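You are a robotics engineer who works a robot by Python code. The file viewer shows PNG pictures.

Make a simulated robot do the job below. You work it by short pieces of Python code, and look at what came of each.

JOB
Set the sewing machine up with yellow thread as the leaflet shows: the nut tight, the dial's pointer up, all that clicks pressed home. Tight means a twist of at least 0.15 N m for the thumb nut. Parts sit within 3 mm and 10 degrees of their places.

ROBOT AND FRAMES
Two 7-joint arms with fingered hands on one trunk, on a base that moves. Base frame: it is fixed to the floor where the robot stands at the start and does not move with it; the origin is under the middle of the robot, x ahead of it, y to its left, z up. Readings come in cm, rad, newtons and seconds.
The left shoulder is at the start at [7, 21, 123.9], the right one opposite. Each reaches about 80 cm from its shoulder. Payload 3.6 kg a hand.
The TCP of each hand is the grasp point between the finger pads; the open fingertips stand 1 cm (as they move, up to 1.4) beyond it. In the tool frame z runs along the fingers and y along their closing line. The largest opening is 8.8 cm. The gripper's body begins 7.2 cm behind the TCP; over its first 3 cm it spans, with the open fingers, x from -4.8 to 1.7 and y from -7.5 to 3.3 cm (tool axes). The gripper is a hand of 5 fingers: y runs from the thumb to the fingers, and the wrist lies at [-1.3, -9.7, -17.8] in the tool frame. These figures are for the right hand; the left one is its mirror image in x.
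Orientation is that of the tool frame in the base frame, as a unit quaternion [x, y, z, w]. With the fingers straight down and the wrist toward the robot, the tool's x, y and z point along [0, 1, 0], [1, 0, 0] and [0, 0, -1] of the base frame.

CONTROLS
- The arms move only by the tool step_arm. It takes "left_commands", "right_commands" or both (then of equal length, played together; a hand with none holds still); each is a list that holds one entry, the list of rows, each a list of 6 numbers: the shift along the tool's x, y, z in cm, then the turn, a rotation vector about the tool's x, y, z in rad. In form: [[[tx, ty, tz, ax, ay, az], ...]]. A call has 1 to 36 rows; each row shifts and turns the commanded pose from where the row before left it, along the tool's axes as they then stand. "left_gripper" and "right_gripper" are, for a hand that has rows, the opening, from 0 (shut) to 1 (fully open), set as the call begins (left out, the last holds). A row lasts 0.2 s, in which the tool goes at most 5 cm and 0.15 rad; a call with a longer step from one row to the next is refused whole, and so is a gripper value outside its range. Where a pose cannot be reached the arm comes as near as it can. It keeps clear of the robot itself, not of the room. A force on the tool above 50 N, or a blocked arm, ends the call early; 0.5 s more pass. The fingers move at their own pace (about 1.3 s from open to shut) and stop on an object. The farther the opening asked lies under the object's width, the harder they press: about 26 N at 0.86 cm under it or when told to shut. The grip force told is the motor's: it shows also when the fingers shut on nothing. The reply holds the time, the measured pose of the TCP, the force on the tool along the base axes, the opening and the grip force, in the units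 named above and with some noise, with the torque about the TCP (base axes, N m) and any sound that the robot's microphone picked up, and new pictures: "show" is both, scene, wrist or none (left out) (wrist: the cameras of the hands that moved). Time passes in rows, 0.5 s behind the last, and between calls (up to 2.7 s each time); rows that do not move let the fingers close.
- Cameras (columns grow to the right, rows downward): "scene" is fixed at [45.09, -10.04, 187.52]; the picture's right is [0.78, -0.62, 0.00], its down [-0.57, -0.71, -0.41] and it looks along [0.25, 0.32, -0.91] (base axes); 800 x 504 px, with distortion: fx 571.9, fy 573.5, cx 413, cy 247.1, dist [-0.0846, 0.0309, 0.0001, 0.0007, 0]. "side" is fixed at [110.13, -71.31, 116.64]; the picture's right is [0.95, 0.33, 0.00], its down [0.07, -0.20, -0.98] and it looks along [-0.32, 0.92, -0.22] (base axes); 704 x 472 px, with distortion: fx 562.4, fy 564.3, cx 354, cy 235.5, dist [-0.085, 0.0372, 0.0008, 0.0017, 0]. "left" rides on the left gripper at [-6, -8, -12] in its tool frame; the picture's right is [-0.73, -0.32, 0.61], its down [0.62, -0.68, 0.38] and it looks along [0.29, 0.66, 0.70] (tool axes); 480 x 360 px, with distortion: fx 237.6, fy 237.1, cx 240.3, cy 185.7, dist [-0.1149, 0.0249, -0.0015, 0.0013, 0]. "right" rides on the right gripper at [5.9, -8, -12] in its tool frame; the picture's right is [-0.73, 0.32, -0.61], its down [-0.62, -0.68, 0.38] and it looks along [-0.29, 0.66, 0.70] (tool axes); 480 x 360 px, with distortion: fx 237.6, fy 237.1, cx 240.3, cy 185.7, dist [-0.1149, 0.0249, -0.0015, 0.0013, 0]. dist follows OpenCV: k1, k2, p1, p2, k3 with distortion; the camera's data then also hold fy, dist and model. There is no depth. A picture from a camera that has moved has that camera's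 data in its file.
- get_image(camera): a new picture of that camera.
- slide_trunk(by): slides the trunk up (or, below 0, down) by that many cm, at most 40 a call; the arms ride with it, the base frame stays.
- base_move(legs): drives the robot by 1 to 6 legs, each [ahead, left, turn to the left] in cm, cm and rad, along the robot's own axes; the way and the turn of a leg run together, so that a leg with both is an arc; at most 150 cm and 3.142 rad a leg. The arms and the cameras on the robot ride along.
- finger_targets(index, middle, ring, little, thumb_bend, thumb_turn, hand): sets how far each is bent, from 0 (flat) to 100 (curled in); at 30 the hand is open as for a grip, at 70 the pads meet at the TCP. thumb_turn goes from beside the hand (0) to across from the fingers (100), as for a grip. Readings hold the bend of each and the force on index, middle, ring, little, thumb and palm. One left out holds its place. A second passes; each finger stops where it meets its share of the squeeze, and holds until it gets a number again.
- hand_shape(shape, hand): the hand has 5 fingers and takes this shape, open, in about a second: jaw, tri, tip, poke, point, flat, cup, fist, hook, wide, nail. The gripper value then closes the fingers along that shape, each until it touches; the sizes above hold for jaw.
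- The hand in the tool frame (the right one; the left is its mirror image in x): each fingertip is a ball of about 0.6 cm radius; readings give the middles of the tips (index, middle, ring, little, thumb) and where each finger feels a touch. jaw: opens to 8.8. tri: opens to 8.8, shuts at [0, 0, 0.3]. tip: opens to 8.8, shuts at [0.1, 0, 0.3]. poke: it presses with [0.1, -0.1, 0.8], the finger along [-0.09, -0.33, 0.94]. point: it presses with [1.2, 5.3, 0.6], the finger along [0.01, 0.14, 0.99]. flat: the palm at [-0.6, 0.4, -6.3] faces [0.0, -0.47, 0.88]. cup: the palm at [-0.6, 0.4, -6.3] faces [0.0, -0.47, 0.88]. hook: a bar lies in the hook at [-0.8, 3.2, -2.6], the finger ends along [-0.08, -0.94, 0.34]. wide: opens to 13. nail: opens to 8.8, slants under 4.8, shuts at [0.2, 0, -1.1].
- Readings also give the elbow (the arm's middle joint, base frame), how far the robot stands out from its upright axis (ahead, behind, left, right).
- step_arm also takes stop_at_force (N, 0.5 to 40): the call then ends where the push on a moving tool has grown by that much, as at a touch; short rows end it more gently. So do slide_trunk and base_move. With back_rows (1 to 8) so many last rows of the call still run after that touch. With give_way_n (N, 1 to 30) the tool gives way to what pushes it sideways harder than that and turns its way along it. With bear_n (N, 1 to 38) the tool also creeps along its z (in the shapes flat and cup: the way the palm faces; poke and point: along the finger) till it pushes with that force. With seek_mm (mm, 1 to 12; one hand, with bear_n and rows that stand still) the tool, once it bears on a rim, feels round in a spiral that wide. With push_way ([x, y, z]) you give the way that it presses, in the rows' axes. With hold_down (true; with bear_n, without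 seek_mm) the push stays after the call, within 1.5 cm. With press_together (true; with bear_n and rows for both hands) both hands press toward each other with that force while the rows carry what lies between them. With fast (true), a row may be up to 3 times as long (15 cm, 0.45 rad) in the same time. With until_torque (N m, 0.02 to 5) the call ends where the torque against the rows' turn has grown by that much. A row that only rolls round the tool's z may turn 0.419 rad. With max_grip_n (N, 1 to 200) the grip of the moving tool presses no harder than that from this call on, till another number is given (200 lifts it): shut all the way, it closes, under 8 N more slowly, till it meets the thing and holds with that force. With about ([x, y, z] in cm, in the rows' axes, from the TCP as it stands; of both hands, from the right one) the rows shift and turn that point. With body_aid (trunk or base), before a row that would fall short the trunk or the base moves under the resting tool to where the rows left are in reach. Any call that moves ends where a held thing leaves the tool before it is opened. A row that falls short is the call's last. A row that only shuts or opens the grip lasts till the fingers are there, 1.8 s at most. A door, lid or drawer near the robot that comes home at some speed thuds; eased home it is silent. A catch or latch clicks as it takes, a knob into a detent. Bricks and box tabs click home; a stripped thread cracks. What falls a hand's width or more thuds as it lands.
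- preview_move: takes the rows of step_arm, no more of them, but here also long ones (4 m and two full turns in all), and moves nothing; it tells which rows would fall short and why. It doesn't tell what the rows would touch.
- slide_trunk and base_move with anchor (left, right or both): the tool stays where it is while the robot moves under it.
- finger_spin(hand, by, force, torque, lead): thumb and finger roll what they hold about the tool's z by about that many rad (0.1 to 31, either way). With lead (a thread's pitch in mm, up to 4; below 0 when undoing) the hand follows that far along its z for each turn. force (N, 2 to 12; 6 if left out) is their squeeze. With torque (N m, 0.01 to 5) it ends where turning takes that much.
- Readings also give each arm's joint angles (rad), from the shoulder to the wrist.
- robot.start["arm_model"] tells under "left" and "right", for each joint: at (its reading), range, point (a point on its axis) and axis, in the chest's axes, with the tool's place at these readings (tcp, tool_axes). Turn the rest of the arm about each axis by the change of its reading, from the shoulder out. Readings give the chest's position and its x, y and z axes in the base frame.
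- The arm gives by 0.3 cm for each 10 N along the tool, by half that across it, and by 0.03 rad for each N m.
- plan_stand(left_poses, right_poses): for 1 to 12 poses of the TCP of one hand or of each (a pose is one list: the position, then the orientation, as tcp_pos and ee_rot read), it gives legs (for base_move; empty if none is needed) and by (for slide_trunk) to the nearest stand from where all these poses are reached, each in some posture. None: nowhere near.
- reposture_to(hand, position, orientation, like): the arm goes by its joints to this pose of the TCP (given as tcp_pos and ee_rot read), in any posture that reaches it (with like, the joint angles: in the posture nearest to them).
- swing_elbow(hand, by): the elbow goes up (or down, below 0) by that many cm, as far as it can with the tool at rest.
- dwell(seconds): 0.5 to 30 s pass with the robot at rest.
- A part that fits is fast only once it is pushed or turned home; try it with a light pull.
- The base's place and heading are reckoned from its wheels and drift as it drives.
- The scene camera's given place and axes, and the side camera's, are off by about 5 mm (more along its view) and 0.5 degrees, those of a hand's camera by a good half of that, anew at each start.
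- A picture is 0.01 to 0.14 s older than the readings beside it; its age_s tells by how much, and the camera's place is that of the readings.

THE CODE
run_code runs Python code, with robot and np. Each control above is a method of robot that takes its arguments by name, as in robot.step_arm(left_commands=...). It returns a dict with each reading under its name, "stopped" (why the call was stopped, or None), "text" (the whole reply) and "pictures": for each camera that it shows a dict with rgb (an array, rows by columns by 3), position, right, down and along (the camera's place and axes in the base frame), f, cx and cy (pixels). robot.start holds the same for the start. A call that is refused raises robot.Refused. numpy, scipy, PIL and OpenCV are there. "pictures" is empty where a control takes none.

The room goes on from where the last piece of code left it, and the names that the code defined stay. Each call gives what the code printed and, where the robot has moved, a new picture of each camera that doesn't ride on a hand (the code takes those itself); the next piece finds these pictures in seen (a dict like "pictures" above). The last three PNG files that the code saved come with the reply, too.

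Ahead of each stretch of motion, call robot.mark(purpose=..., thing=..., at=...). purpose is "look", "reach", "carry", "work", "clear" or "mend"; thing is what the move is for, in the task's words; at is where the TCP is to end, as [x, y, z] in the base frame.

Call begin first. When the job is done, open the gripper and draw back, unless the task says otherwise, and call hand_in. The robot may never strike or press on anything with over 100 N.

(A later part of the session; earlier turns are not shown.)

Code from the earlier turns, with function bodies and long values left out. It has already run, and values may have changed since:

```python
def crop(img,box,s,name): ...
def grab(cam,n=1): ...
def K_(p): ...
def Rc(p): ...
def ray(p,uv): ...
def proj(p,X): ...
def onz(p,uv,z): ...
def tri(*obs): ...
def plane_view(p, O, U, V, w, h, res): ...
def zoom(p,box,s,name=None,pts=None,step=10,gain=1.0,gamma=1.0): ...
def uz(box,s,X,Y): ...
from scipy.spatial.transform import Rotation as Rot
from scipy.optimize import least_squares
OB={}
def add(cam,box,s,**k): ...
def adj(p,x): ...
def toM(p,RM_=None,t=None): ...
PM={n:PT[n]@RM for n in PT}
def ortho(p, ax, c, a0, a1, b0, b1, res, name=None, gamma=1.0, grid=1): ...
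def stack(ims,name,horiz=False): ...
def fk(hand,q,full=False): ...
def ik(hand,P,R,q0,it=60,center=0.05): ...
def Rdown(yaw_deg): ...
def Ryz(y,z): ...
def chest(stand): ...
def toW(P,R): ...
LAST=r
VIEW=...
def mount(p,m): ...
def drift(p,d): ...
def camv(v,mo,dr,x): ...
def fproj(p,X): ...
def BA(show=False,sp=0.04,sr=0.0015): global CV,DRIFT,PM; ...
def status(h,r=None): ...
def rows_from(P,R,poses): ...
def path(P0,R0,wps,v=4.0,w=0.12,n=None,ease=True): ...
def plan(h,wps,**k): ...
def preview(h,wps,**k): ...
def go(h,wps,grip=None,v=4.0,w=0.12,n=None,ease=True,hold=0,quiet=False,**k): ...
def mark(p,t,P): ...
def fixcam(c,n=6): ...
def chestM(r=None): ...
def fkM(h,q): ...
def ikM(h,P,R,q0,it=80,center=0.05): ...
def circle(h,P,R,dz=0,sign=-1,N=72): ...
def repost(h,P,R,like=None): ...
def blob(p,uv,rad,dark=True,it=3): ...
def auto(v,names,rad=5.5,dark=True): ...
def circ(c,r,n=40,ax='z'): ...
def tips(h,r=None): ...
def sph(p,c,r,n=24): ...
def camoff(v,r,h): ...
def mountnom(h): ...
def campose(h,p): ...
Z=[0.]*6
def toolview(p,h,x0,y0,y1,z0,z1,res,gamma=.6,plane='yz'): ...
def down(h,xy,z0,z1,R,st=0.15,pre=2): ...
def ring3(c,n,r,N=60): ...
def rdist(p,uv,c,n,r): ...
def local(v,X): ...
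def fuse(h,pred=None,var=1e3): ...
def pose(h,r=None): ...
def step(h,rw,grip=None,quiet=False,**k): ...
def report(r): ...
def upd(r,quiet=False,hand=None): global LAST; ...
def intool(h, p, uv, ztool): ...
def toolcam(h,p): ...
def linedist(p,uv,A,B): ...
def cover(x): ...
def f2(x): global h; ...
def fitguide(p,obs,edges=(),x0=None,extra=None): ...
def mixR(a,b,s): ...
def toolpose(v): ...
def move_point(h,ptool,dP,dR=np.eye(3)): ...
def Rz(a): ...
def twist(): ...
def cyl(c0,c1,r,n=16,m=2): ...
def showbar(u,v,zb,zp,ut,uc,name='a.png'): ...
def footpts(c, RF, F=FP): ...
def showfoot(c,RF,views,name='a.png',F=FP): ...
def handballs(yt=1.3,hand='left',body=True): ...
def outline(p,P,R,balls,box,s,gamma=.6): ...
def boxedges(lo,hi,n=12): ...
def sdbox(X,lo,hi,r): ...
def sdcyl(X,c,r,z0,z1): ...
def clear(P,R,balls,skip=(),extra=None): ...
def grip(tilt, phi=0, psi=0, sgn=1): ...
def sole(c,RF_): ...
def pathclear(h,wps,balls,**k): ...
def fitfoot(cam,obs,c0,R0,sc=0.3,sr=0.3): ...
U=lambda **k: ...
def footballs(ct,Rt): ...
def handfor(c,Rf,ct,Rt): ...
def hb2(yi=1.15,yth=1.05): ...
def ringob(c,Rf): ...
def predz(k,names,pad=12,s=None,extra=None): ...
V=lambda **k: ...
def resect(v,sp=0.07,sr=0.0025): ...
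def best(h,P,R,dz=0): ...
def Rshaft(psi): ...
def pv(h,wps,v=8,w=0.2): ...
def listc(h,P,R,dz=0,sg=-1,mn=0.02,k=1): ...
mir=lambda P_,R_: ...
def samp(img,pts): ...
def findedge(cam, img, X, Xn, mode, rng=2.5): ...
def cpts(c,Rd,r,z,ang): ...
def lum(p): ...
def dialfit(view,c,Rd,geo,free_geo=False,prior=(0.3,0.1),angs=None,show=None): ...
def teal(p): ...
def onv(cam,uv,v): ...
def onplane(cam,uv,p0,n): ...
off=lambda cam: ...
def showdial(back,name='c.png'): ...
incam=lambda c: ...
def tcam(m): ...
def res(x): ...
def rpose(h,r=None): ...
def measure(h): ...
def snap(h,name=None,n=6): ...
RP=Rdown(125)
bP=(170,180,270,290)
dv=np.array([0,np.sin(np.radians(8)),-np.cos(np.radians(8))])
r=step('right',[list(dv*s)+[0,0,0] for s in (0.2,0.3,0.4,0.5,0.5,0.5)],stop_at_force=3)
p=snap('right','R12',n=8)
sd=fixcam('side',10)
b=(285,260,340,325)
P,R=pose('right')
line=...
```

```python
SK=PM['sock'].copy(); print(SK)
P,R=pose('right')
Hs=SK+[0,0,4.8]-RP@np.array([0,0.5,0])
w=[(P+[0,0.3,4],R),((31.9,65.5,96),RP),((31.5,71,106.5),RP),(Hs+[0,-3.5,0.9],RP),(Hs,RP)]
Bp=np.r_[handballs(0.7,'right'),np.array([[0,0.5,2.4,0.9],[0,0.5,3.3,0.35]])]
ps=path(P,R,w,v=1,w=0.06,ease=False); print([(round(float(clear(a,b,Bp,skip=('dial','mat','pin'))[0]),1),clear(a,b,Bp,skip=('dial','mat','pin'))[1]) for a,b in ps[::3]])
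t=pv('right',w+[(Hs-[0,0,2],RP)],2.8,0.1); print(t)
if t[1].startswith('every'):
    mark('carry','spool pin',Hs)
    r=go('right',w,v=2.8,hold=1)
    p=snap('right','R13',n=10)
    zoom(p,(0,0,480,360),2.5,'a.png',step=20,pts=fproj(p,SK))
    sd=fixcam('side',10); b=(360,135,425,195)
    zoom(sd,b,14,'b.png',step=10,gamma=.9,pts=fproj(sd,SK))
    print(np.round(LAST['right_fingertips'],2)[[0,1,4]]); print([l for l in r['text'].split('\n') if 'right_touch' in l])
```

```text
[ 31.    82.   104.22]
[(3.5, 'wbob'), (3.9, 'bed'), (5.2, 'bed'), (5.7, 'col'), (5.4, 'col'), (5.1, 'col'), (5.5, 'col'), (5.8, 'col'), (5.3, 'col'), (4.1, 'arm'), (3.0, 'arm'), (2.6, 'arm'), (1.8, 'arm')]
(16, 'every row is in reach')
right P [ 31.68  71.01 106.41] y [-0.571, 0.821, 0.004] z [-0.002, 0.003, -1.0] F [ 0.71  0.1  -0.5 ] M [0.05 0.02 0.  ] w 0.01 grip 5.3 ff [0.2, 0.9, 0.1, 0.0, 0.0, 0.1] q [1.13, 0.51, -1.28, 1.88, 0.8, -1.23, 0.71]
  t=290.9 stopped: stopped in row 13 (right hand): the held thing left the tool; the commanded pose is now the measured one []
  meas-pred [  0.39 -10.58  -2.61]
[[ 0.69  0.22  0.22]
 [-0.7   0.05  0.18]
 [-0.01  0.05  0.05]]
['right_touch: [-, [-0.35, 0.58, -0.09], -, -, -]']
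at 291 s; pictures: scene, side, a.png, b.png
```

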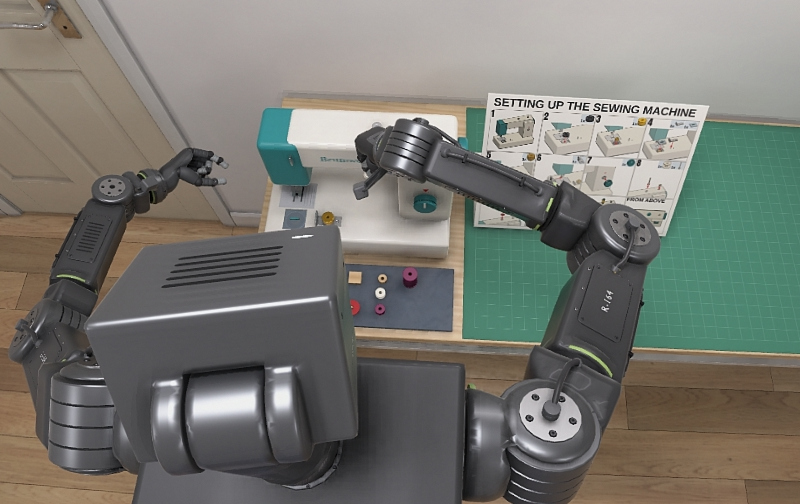

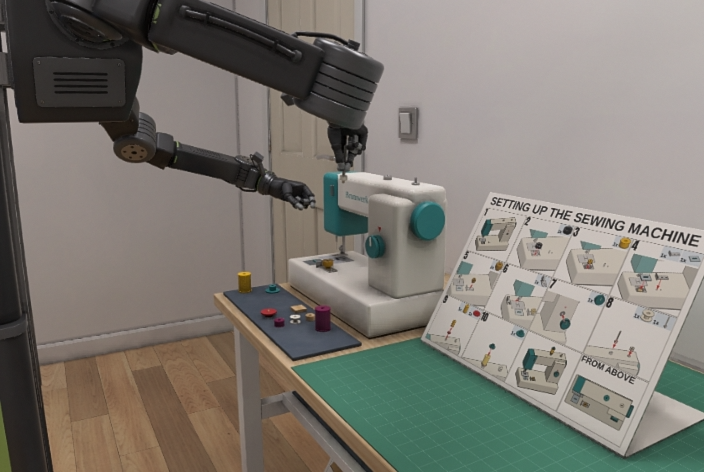

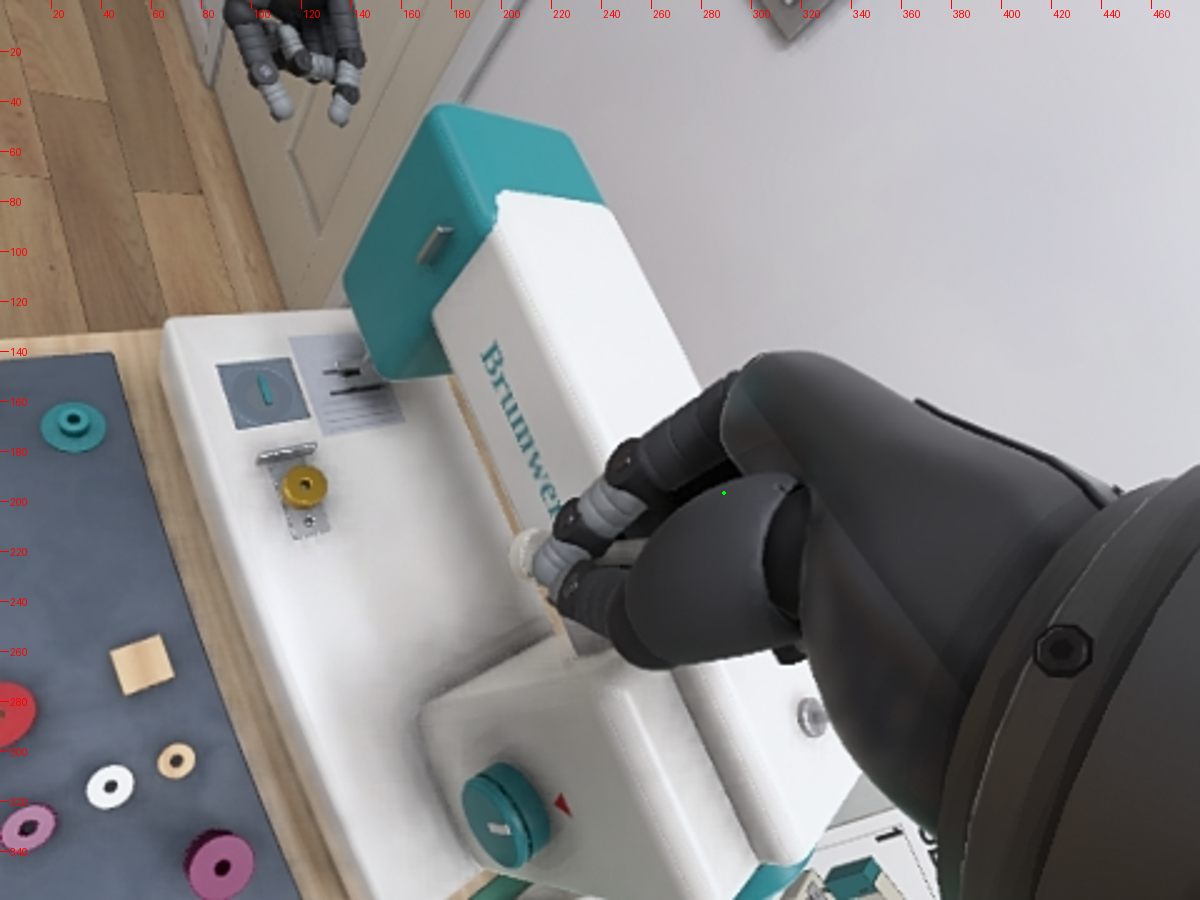

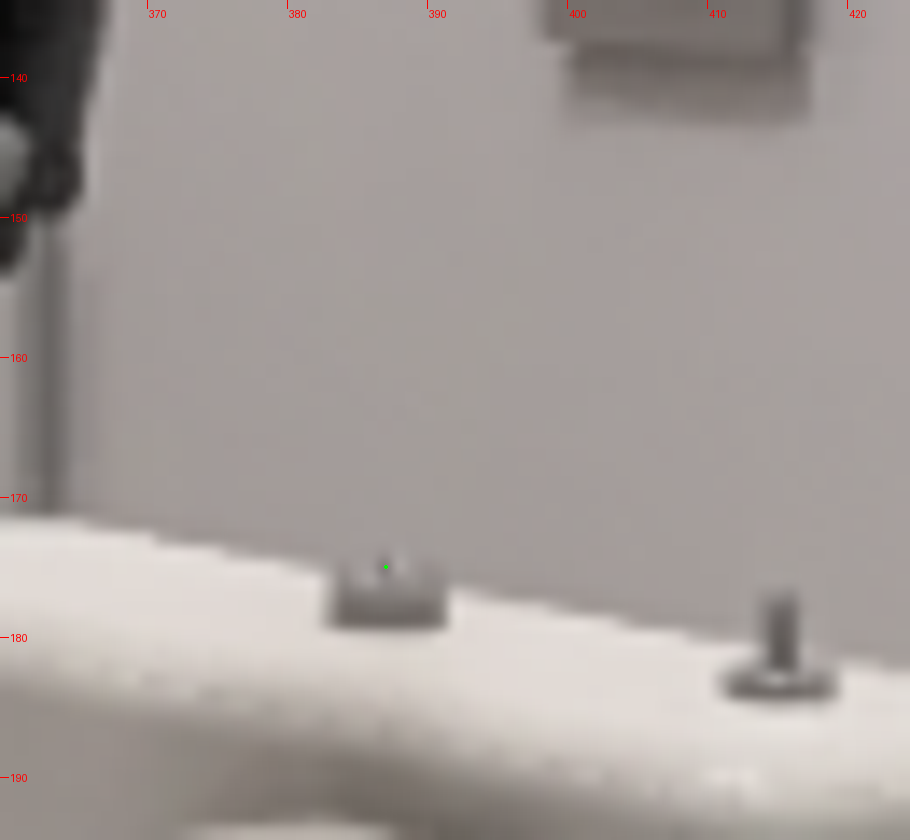

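```python
g=robot.get_image(camera='right'); print(g.keys()); print(g['text'][:300])
p=snap('right','R14',n=8); sd=fixcam('side',10)
P,R=pose('right')
zoom(p,(185,170,305,270),9,'a.png',step=10,gamma=.55)
zoom(sd,(320,130,375,195),15,'b.png',step=10,gamma=.6)
print(np.abs(VIEW['R14'][0]['rgb'].astype(float)-VIEW['R13'][0]['rgb'])[200:240,200:260].mean())
```

```text
dict_keys(['stopped', 'text', 'taken', 'pictures'])
taken
1.111388888888889
at 291 s; pictures: a.png, b.png
```

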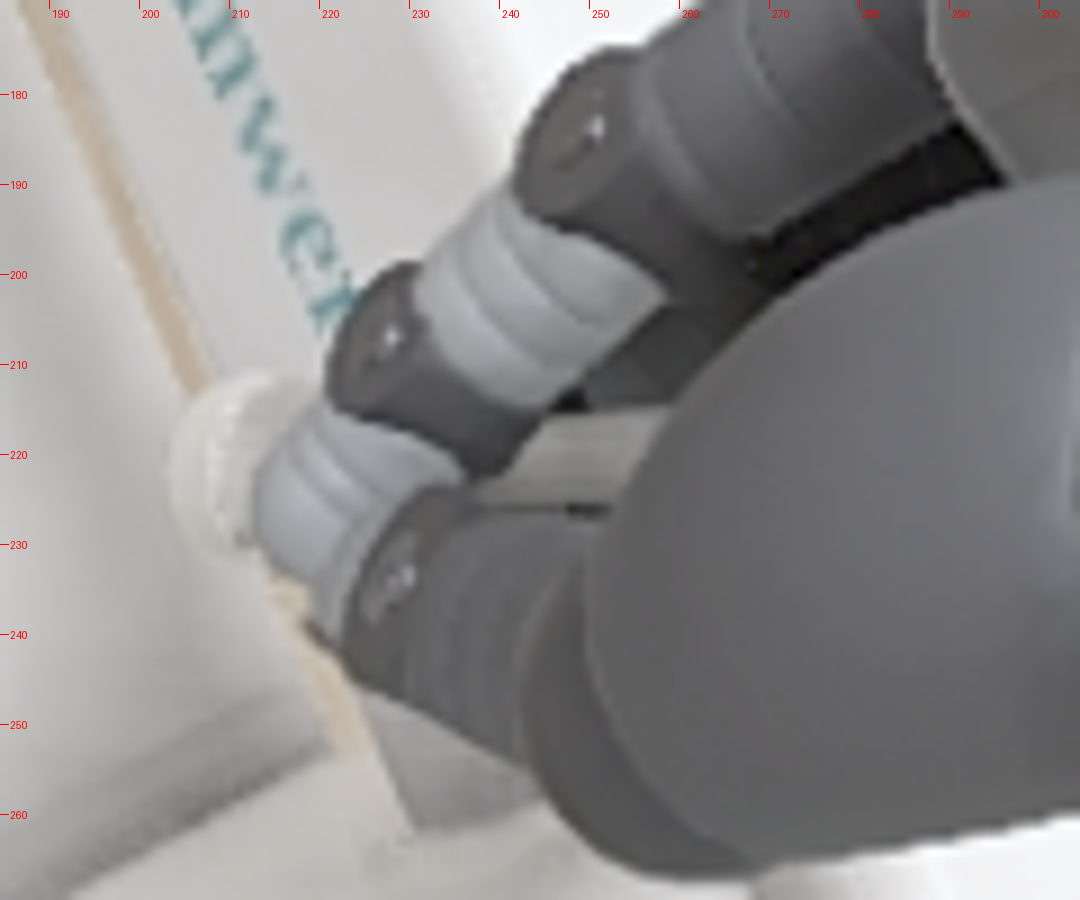

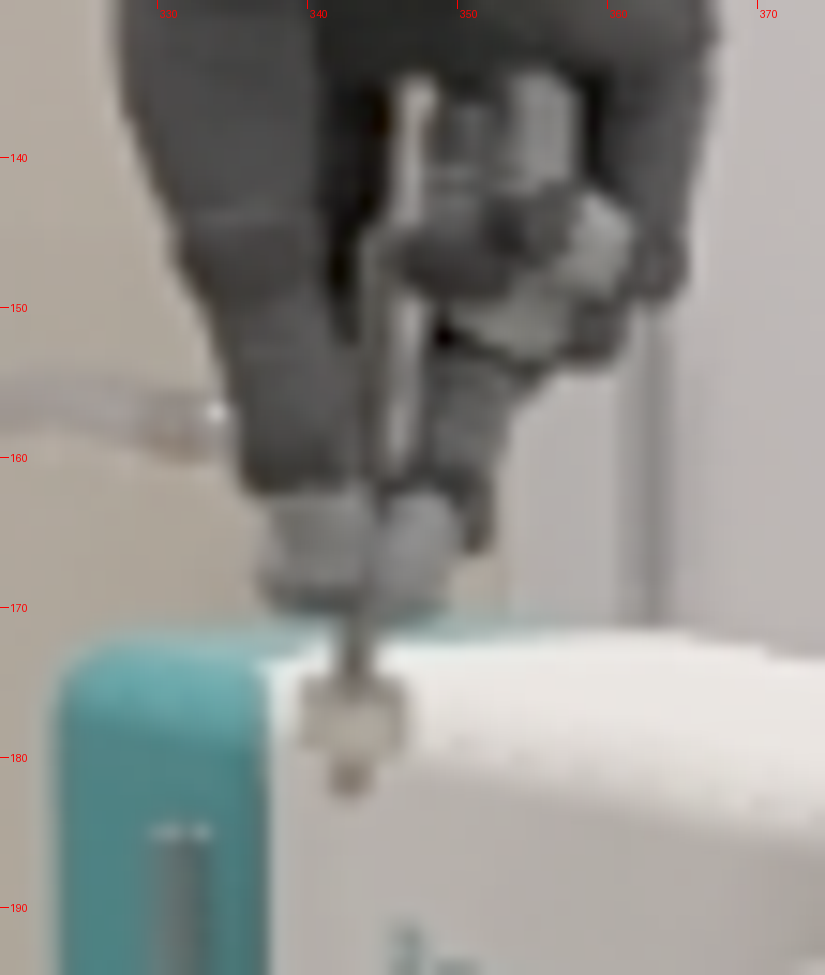

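```python
auto('R14',['wbob','pspool','pbob'],rad=5); OB['cap']['R14']=blob(p,fproj(p,PM['cap']),4); print(np.array(OB['cap']['R14'])-fproj(p,PM['cap']))
resect('R14',sp=0.1); Pt,Rtl=toolpose('R14'); print(Pt,pose('right')[0])
def linres(cam,c,d,uv):
    a,b=fproj(cam,np.array([c,c+3*d])); t=(b-a)/np.linalg.norm(b-a); e=np.array(uv)-a; return e[0]*t[1]-e[1]*t[0]
def pinfit(cams,c0,d0):
    # c: middle of the collar (0.4 under its top), d: up along the rod
    def res(x):
        c=x[:3]; d=np.r_[x[3:5],1]; d/=np.linalg.norm(d); r=[(c-c0)/0.5]
        for cam,pts_,lines,sg in cams:
            for t,uv in pts_: r.append((fproj(cam,c+t*d)-uv)/sg)
            for uv in lines: r.append([linres(cam,c,d,uv)/sg])
        return np.concatenate(r)
    s=least_squares(res,np.r_[c0,d0[:2]/d0[2]]); x=s.x; d=np.r_[x[3:5],1]; d/=np.linalg.norm(d)
    print('res',s.fun[3:].round(1),'sd',np.sqrt(np.diag(np.linalg.inv(s.jac.T@s.jac))).round(3)); return x[:3],d
bs=(320,130,375,195); bh=(185,170,305,270)
c,d=pinfit([(sd,[(0,uz(bs,15,354,717))],[uz(bs,15,372,450),uz(bs,15,378,300),uz(bs,15,349,780)],0.3),
            (CV['R14'],[(0.4,uz(bh,9,300,462))],[uz(bh,9,560,460),uz(bh,9,620,458)],0.6)],Pt+[0,0.5,-2.4],np.array([0,0,1.]))
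print('collar',c,'dir',d,'in tool',Rtl.T@(c-Pt),Rtl.T@d, 'at z=0',Rtl.T@(c-Pt)+Rtl.T@d*2.4)
def pinpts(c,d):
    return np.r_[cyl(c-0.4*d,c+0.4*d,0.82,16),cyl(c+1.5*d,c+6.5*d,0.3,10),cyl(c+3*d,c+4.5*d,0.3,10),ring3(c-1.05*d,d,0.3,8)]
stack([zoom(CV['R14'],bh,7,step=10,gamma=.55,pts=fproj(CV['R14'],pinpts(c,d))),zoom(sd,bs,11,step=10,gamma=.6,pts=fproj(sd,pinpts(c,d)))],'a.png',True)
```

```text
wbob [-0.8 -0.1] pspool [-0.9  0.1] pbob [-0.9 -0.1] 
[-0.41 -0.02]
R14 [ 0.02  0.04  0.02  0.05 -0.02  0.05] rms 0.08 []
[ 31.62  71.11 106.4 ] [ 31.68  71.01 106.41]
res [ 0.  -0.1 -0.4  0.3  0.2 -0.1  0.3 -0.1  0.1] sd [0.05 0.04 0.05 0.01 0.01]
collar [ 30.44  72.01 104.25] dir [ 0.26 -0.07  0.96] in tool [0.45 1.4  2.16] [-0.17 -0.2  -0.96] at z=0 [ 0.04  0.92 -0.16]
at 291 s; pictures: a.png
```

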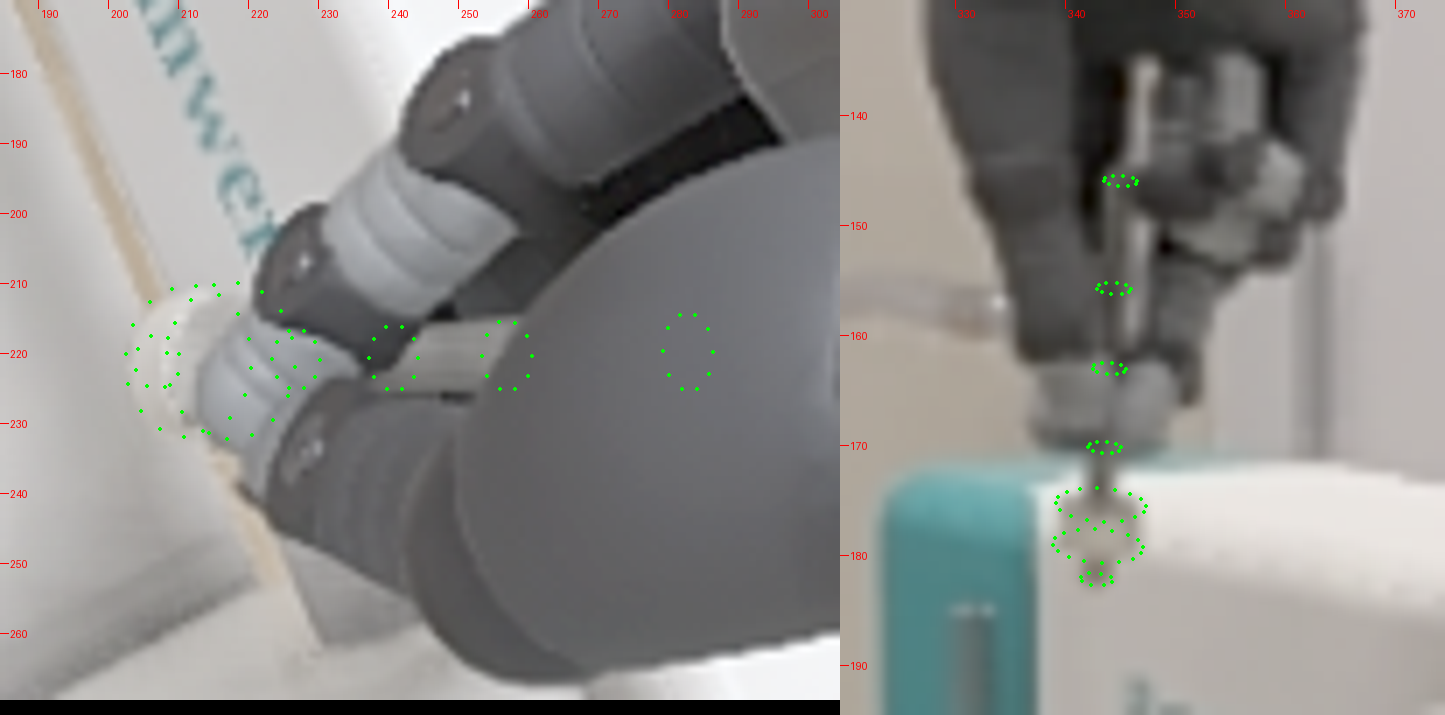

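```python
pc_t=Rtl.T@(c-Pt); pd_t=Rtl.T@d
HOLD=np.array([32.33,63.37,77.55])
P,R=pose('right')
dR=Rot.align_vectors([[0,0,1]],[R@pd_t])[0].as_matrix(); Rn=dR@R
Pn=HOLD+[0,0,1.05+0.9]-Rn@pc_t
w=[((32.6,65.0,92),mixR(R,Rn,0.7)),(Pn+[0,0,3],Rn),(Pn,Rn)]
Bp=np.r_[handballs(0.7,'right'),np.array([np.r_[pc_t,0.9],np.r_[pc_t-pd_t*0.9,0.35]])]
ps=path(P,R,w,v=1,w=0.06,ease=False); cl=[(round(float(clear(a,b,Bp,skip=('dial','mat','pin'))[0]),1),clear(a,b,Bp,skip=('dial','mat','pin'))[1]) for a,b in ps]; print(cl[::3],cl[-1],clear(Pn-[0,0,2.7],Rn,handballs(0.7,'right'),skip=('dial','pin'))[:2])
t=pv('right',w+[(Pn-[0,0,2.7],Rn)],4.5,0.1); print(t,Pn)
if t[1].startswith('every') and min(cl)[0]>0.7:
    mark('mend','spool pin',Pn)
    r=go('right',w,v=4.5)
    p=snap('right','R15',n=8); sd=fixcam('side',10)
    print(np.round(LAST['right_fingertips'],2)[[0,1,4]]); print([l for l in r['text'].split('\n') if 'right_touch' in l])
    P,R=pose('right'); bs=(285,268,340,328); bh=(165,185,285,285)
    stack([zoom(p,bh,7,step=10,gamma=.6,pts=fproj(p,pinpts(P+R@pc_t,R@pd_t))),zoom(sd,bs,11.66,step=10,gamma=.7,pts=fproj(sd,pinpts(P+R@pc_t,R@pd_t)))],'a.png',True)
    stack([zoom(p,bh,7,step=10,gamma=.6),zoom(sd,bs,11.66,step=10,gamma=.7)],'b.png',True)
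```

```text
[(5.3, 'col'), (5.3, 'col'), (4.2, 'col'), (4.0, 'col'), (4.5, 'col'), (5.3, 'col'), (5.0, 'bed'), (4.5, 'bed'), (3.0, 'wbob')] (1.8, 'wbob') (np.float64(0.8876493197899027), 'wbob')
(9, 'every row is in reach') [32.9  62.63 81.94]
right P [32.92 62.38 81.8 ] y [-0.548, 0.811, -0.205] z [0.26, -0.068, -0.963] F [-0.09 -0.35 -0.6 ] M [-0.01 -0.01 -0.02] w 0.01 grip 4.8 ff [0.1, 0.2, 0.0, 0.1, 0.0, 0.1] q [0.78, 0.36, -1.6, 1.59, 0.35, -1.11, 0.83]
  t=293.2 stopped: None []
  meas-pred [ 0.01 -0.28 -0.16]
[[ 0.69  0.22  0.22]
 [-0.8   0.15  0.23]
 [ 0.04 -0.04 -0.05]]
[]
at 294 s; pictures: scene, side, a.png, b.png
```

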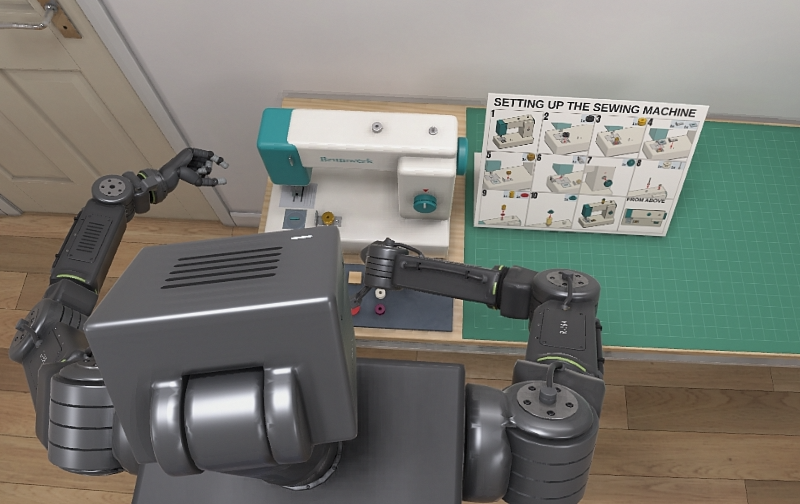

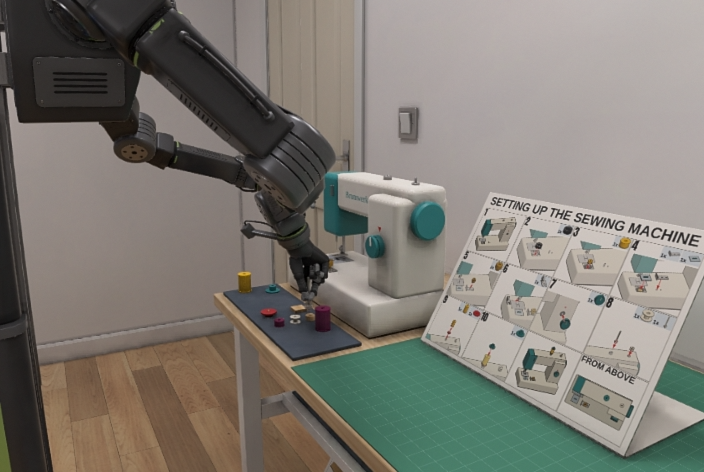

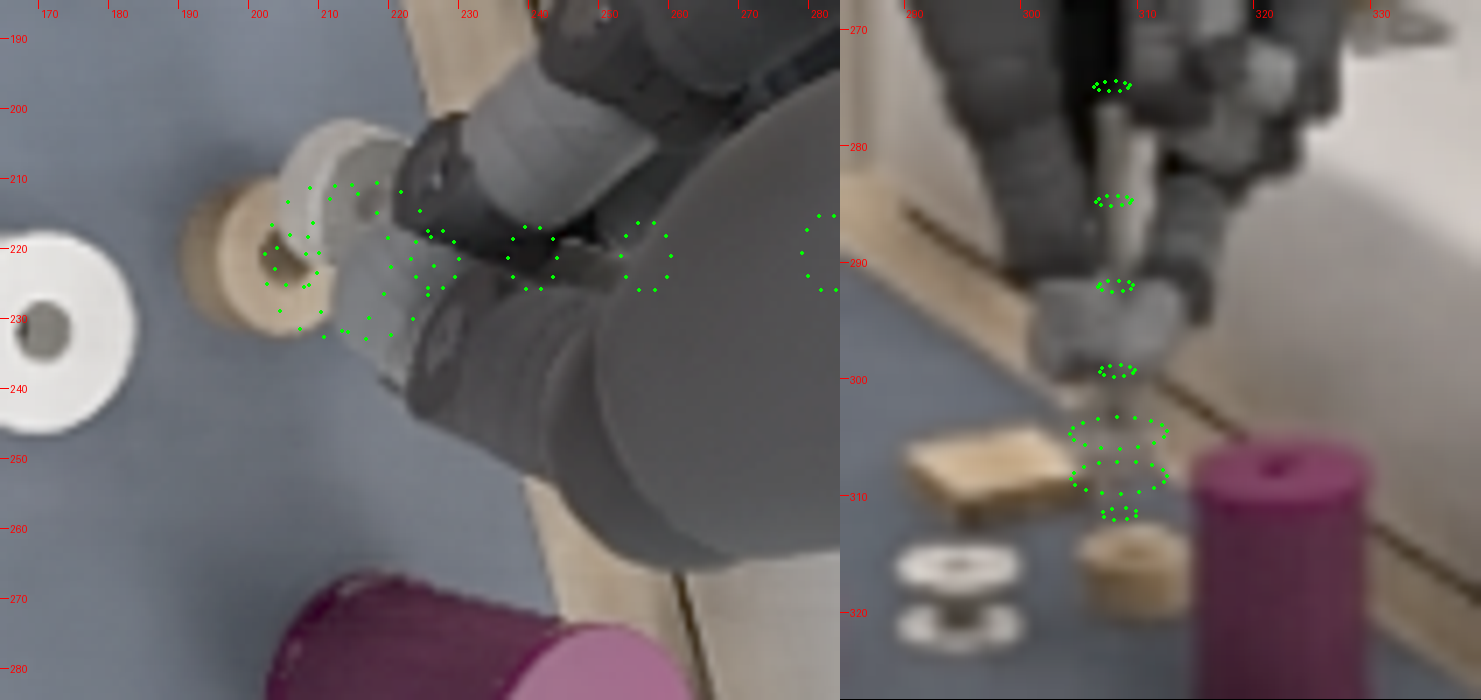

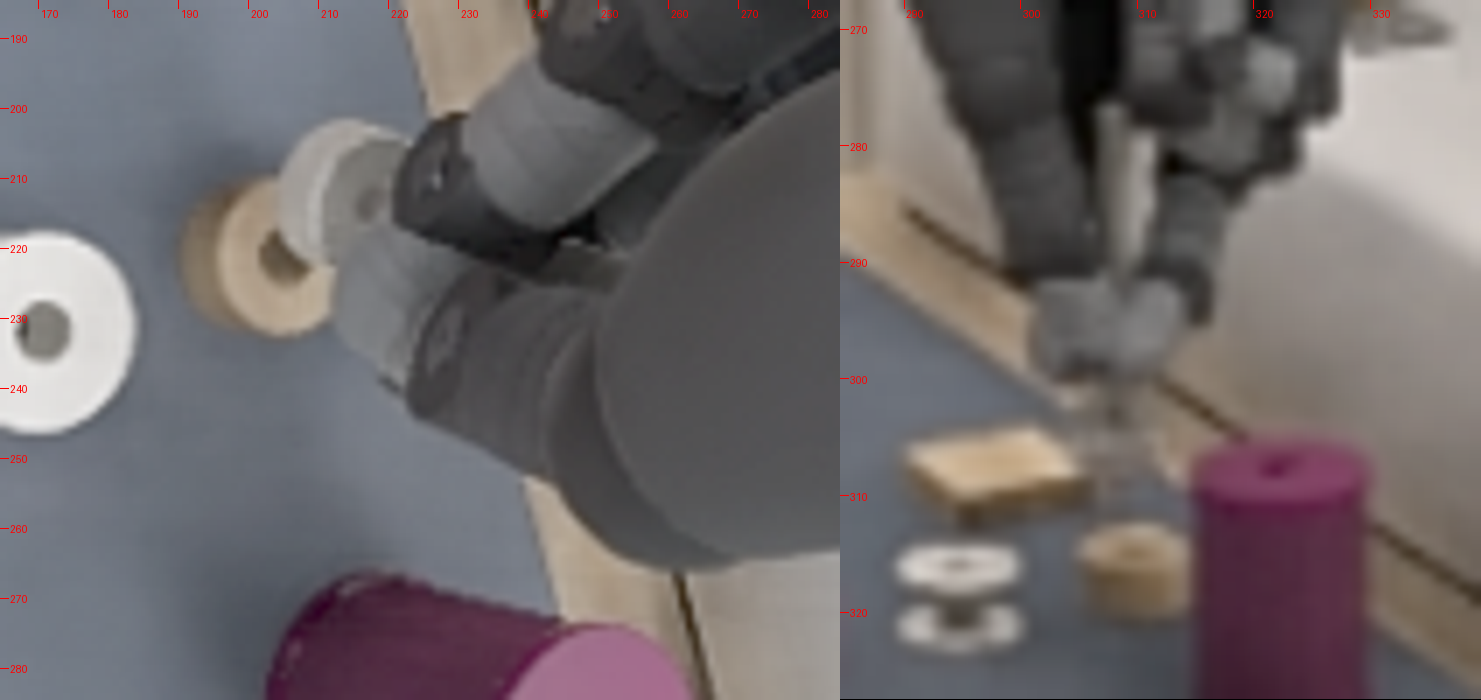

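```python
p=snap('right','R16',n=10); sd=fixcam('side',14)
bs=(295,270,325,325); bh=(180,185,270,255)
zoom(p,bh,12,'a.png',step=10,gamma=.5)
zoom(sd,bs,18,'b.png',step=5,gamma=.8,gain=1.2)
print(np.abs(VIEW['R16'][0]['rgb'].astype(float)-VIEW['R15'][0]['rgb'])[195:230,200:230].mean())
auto('R16',['wbob','pspool','pbob'],rad=7); resect('R16',sp=0.1); Pt,Rtl=toolpose('R16'); print(Pt,pose('right')[0])
```

```text
1.468888888888889
wbob [0.3 0.5] pspool [0.6 0.7] pbob [0.2 0.6] 
R16 [-0.03  0.01 -0.04 -0.01  0.03  0.01] rms 0.07 []
[32.84 62.42 81.74] [32.92 62.38 81.8 ]
at 294 s; pictures: a.png, b.png
```

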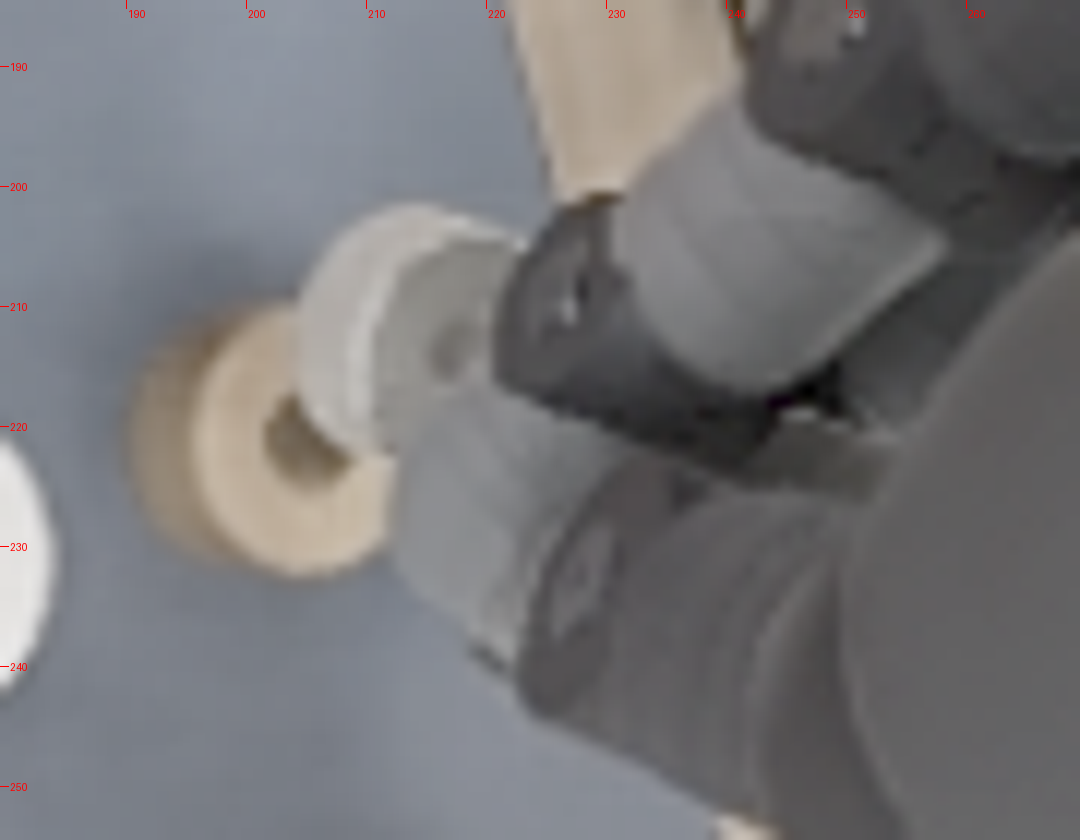

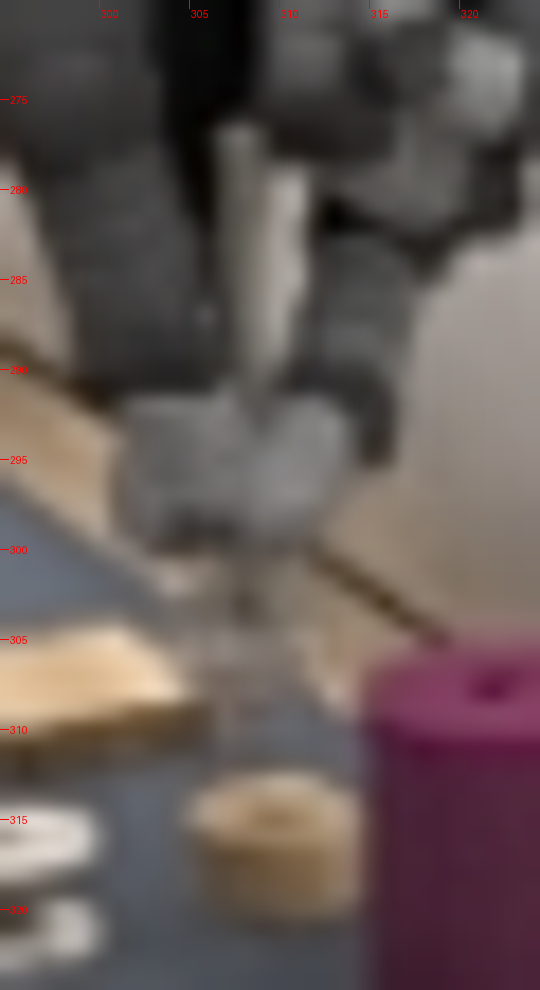

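```python
c,d=pinfit([(sd,[(0,uz(bs,18,243,665)),(6.65,uz(bs,18,240,135))],[uz(bs,18,244,590),uz(bs,18,240,730)],0.4),
            (CV['R16'],[(0.4,uz(bh,12,482,365)),(-0.4,uz(bh,12,415,335))],[uz(bh,12,845,487)],0.6)],Pt+Rtl@pc_t,np.array([0,0,1.]))
pc_t=Rtl.T@(c-Pt); pd_t=Rtl.T@d
print('collar',c,'dir',d,'in tool',pc_t,pd_t,'stub end',c-1.05*d,'tilt',np.degrees(np.arccos(d[2])))
for t_ in (1.5,2,2.5,3,4,6.7): print(t_,pc_t+pd_t*t_)
print('hole',onz(CV['R16'],uz(bh,12,308,441),77.55),onz(sd,uz(bs,18,275,817),77.55))
stack([zoom(CV['R16'],bh,9,step=10,gamma=.55,pts=fproj(CV['R16'],pinpts(c,d))),zoom(sd,bs,11.45,step=10,gamma=.8,gain=1.2,pts=fproj(sd,pinpts(c,d)))],'a.png',True)
```

```text
res [ 1.4 -2.   0.3 -1.6  1.1  2.1 -1.5 -0.6 -1.7  0.2  0.7] sd [0.03 0.04 0.05 0.01 0.01]
collar [31.76 63.41 79.31] dir [ 0.2  -0.09  0.98] in tool [0.7  1.89 1.99] [-0.27 -0.38 -0.88] stub end [31.55 63.5  78.29] tilt 12.595697039506227
1.5 [0.29 1.32 0.67]
2 [0.15 1.13 0.22]
2.5 [ 0.02  0.93 -0.22]
3 [-0.12  0.74 -0.66]
4 [-0.39  0.36 -1.54]
6.7 [-1.13 -0.67 -3.92]
hole [32.36 63.39 77.55] [32.32 63.38 77.55]
at 294 s; pictures: a.png
```

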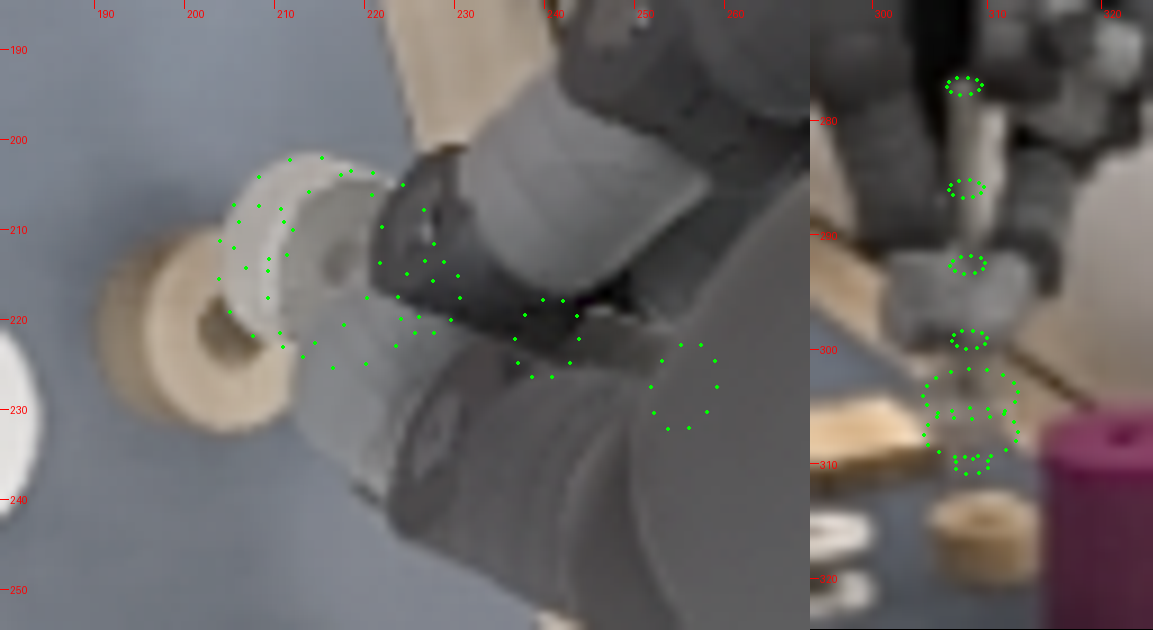

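```python
HOLD=np.array([32.34,63.38,77.55])
stub_t=pc_t-1.05*pd_t
dR=mixR(np.eye(3),Rot.align_vectors([[0,0,1]],[d])[0].as_matrix(),0.5)
Pn,Rn=move_point('right',stub_t,HOLD+[0.05,-0.02,0.4]-(c-1.05*d),dR)
t=pv('right',[(Pn,Rn),(Pn+[-0.4,0.2,-1.3],Rn)],0.5,0.04); print(t,Pn)
if t[1].startswith('every'):
    mark('mend','spool pin',Pn)
    r=go('right',[(Pn,Rn)],n=3)
    p=snap('right','R17',n=10); sd=fixcam('side',14)
    auto('R17',['wbob','pspool','pbob'],rad=7); resect('R17',sp=0.1); Pt,Rtl=toolpose('R17'); print(Pt,pose('right')[0])
    c=Pt+Rtl@pc_t; d=Rtl@pd_t; print('stub if unchanged',c-1.05*d,d)
    stack([zoom(CV['R17'],bh,9,step=10,gamma=.55,pts=fproj(CV['R17'],pinpts(c,d))),zoom(sd,bs,11.45,step=10,gamma=.8,gain=1.2,pts=fproj(sd,pinpts(c,d)))],'a.png',True)
    zoom(p,bh,12,'b.png',step=10,gamma=.5); zoom(sd,bs,18,'c.png',step=5,gamma=.8,gain=1.2)
```

```text
(8, 'every row is in reach') [33.4  62.4  81.62]
right P [33.4  62.4  81.67] y [-0.522, 0.801, -0.295] z [0.355, -0.111, -0.928] F [-0.17 -0.41 -0.4 ] M [-0.02 -0.03  0.  ] w 0.01 grip 7.9 ff [0.1, 0.2, 0.0, 0.0, 0.0, 0.0] q [0.81, 0.31, -1.61, 1.53, 0.42, -1.2, 0.78]
  t=294.9 stopped: None []
  meas-pred [0.01 0.01 0.1 ]
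wbob [0.2 1.2] pspool [0.7 1.6] pbob [-0.   1.4] 
R17 [-0.05  0.03 -0.08 -0.01  0.05  0.04] rms 0.11 []
[33.33 62.44 81.64] [33.4  62.4  81.67]
stub if unchanged [32.41 63.37 78.03] [ 0.1  -0.05  0.99]
at 295 s; pictures: scene, side, a.png, b.png, c.png
```

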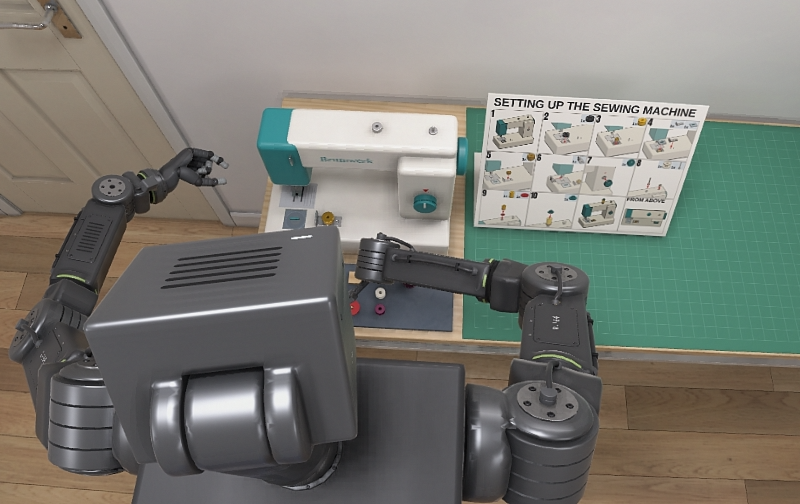

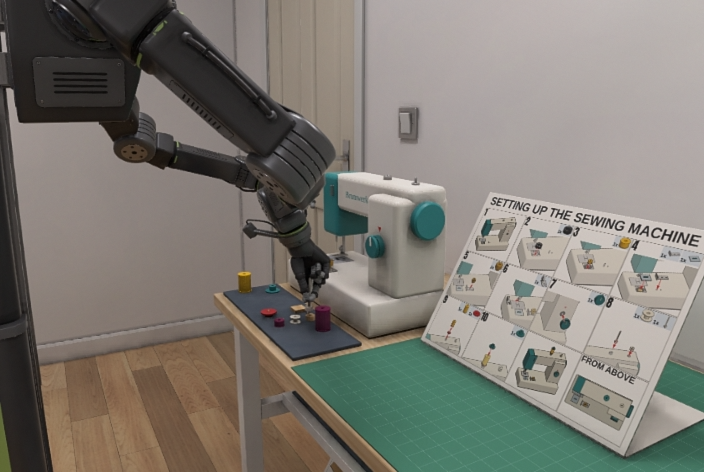

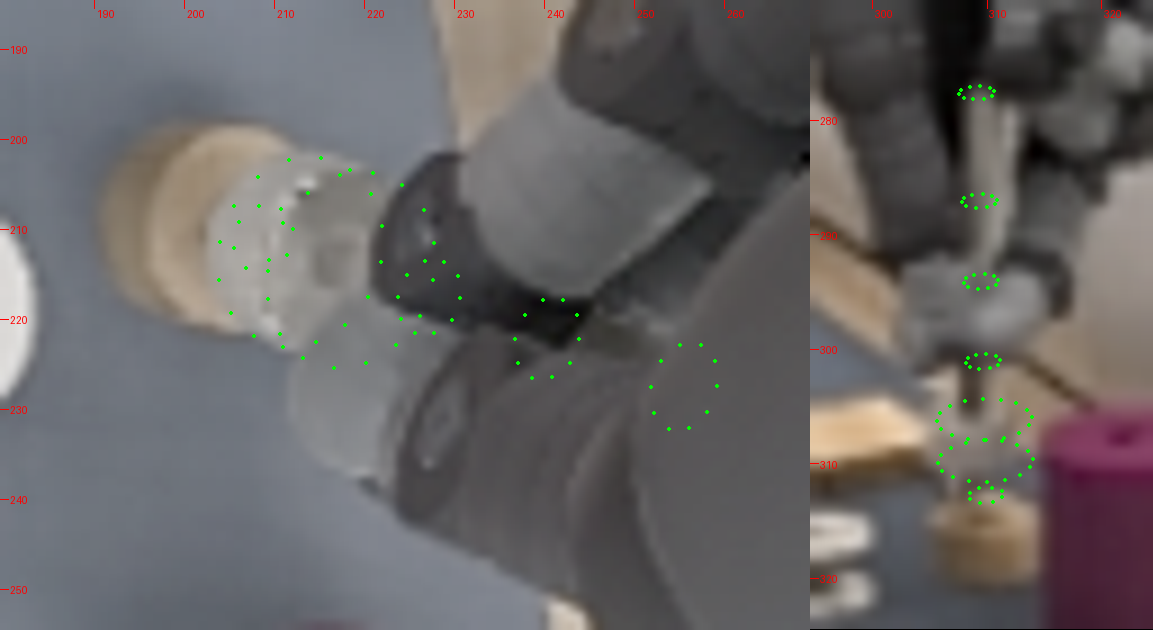

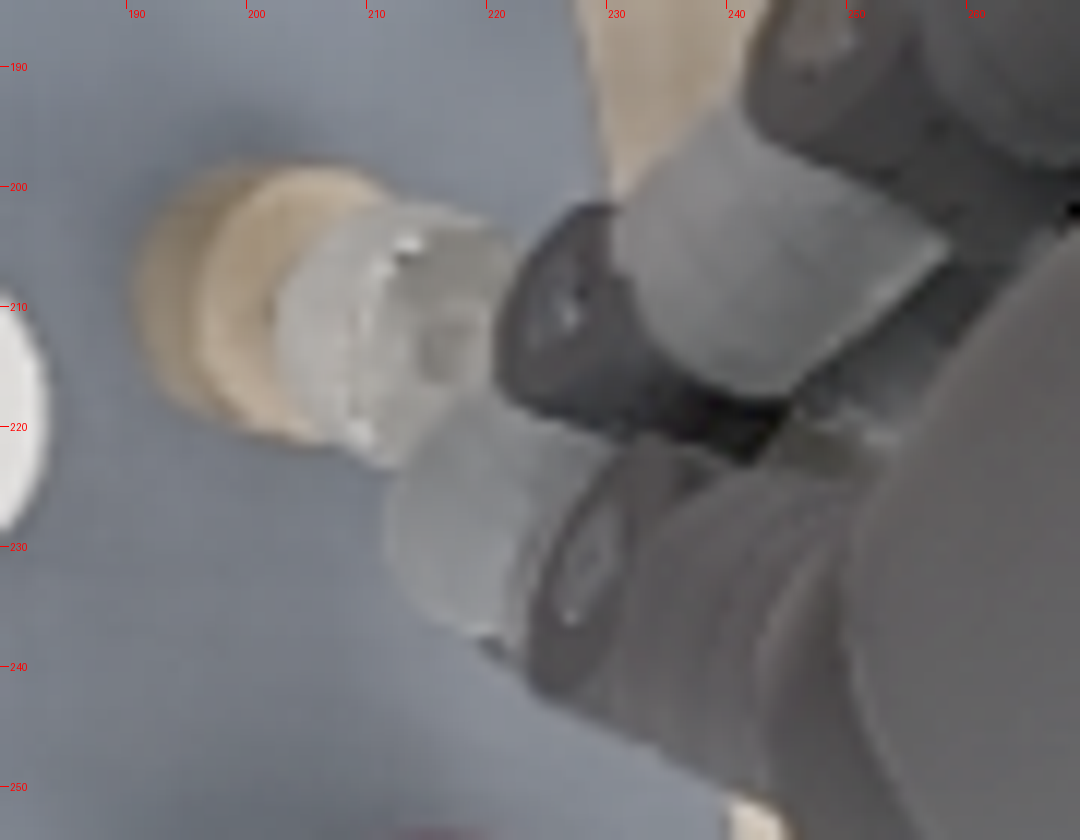

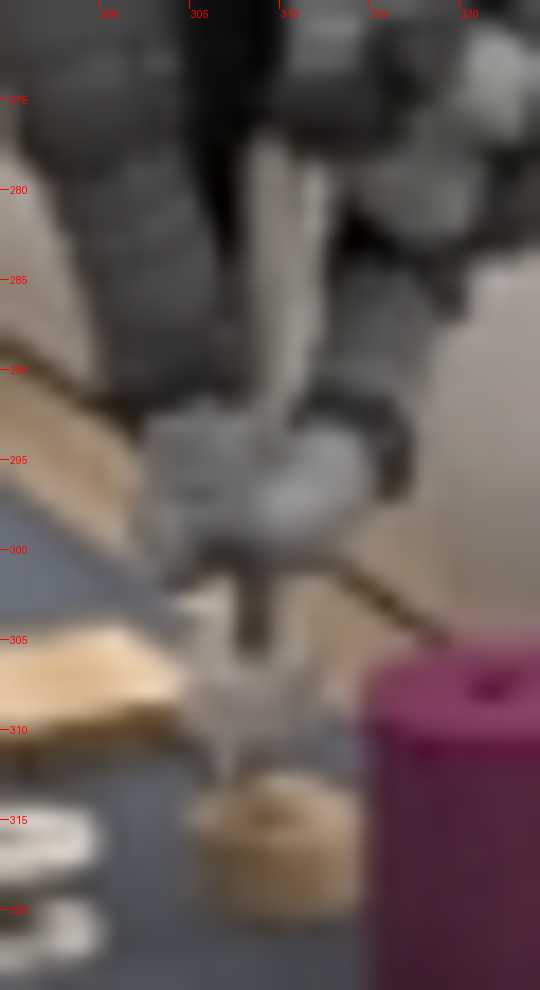

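```python
c,d=pinfit([(sd,[(0,uz(bs,18,248,700)),(6.65,uz(bs,18,271,145))],[uz(bs,18,253,610),uz(bs,18,268,350)],0.35),
            (CV['R17'],[(0.4,uz(bh,12,474,362)),(-0.4,uz(bh,12,396,333))],[uz(bh,12,845,490)],0.6)],c,d)
pc_t=Rtl.T@(c-Pt); pd_t=Rtl.T@d
print('collar',c,'dir',d,'in tool',pc_t,pd_t,'stub end',c-1.05*d,'tilt',np.degrees(np.arccos(d[2])), 'axis at the hole',c+d*(77.55-c[2])/d[2])
print('side cam right',sd['right'],'along',sd['along'])
stack([zoom(CV['R17'],bh,9,step=10,gamma=.55,pts=fproj(CV['R17'],pinpts(c,d))),zoom(sd,bs,11.45,step=10,gamma=.8,gain=1.2,pts=fproj(sd,np.r_[pinpts(c,d),circ(HOLD,0.92,14)]))],'a.png',True)
```

```text
res [ 2.6 -1.4 -0.1 -1.9  1.9  0.  -2.1 -0.6 -1.1 -0.1  0.7] sd [0.03 0.04 0.05 0.01 0.01]
collar [32.45 63.22 79.08] dir [ 0.12 -0.02  0.99] in tool [0.8  1.84 1.97] [-0.3  -0.37 -0.88] stub end [32.33 63.25 78.04] tilt 6.747666630802323 axis at the hole [32.27 63.26 77.55]
side cam right [0.48 0.87 0.  ] along [-0.85  0.47 -0.21]
at 295 s; pictures: a.png
```

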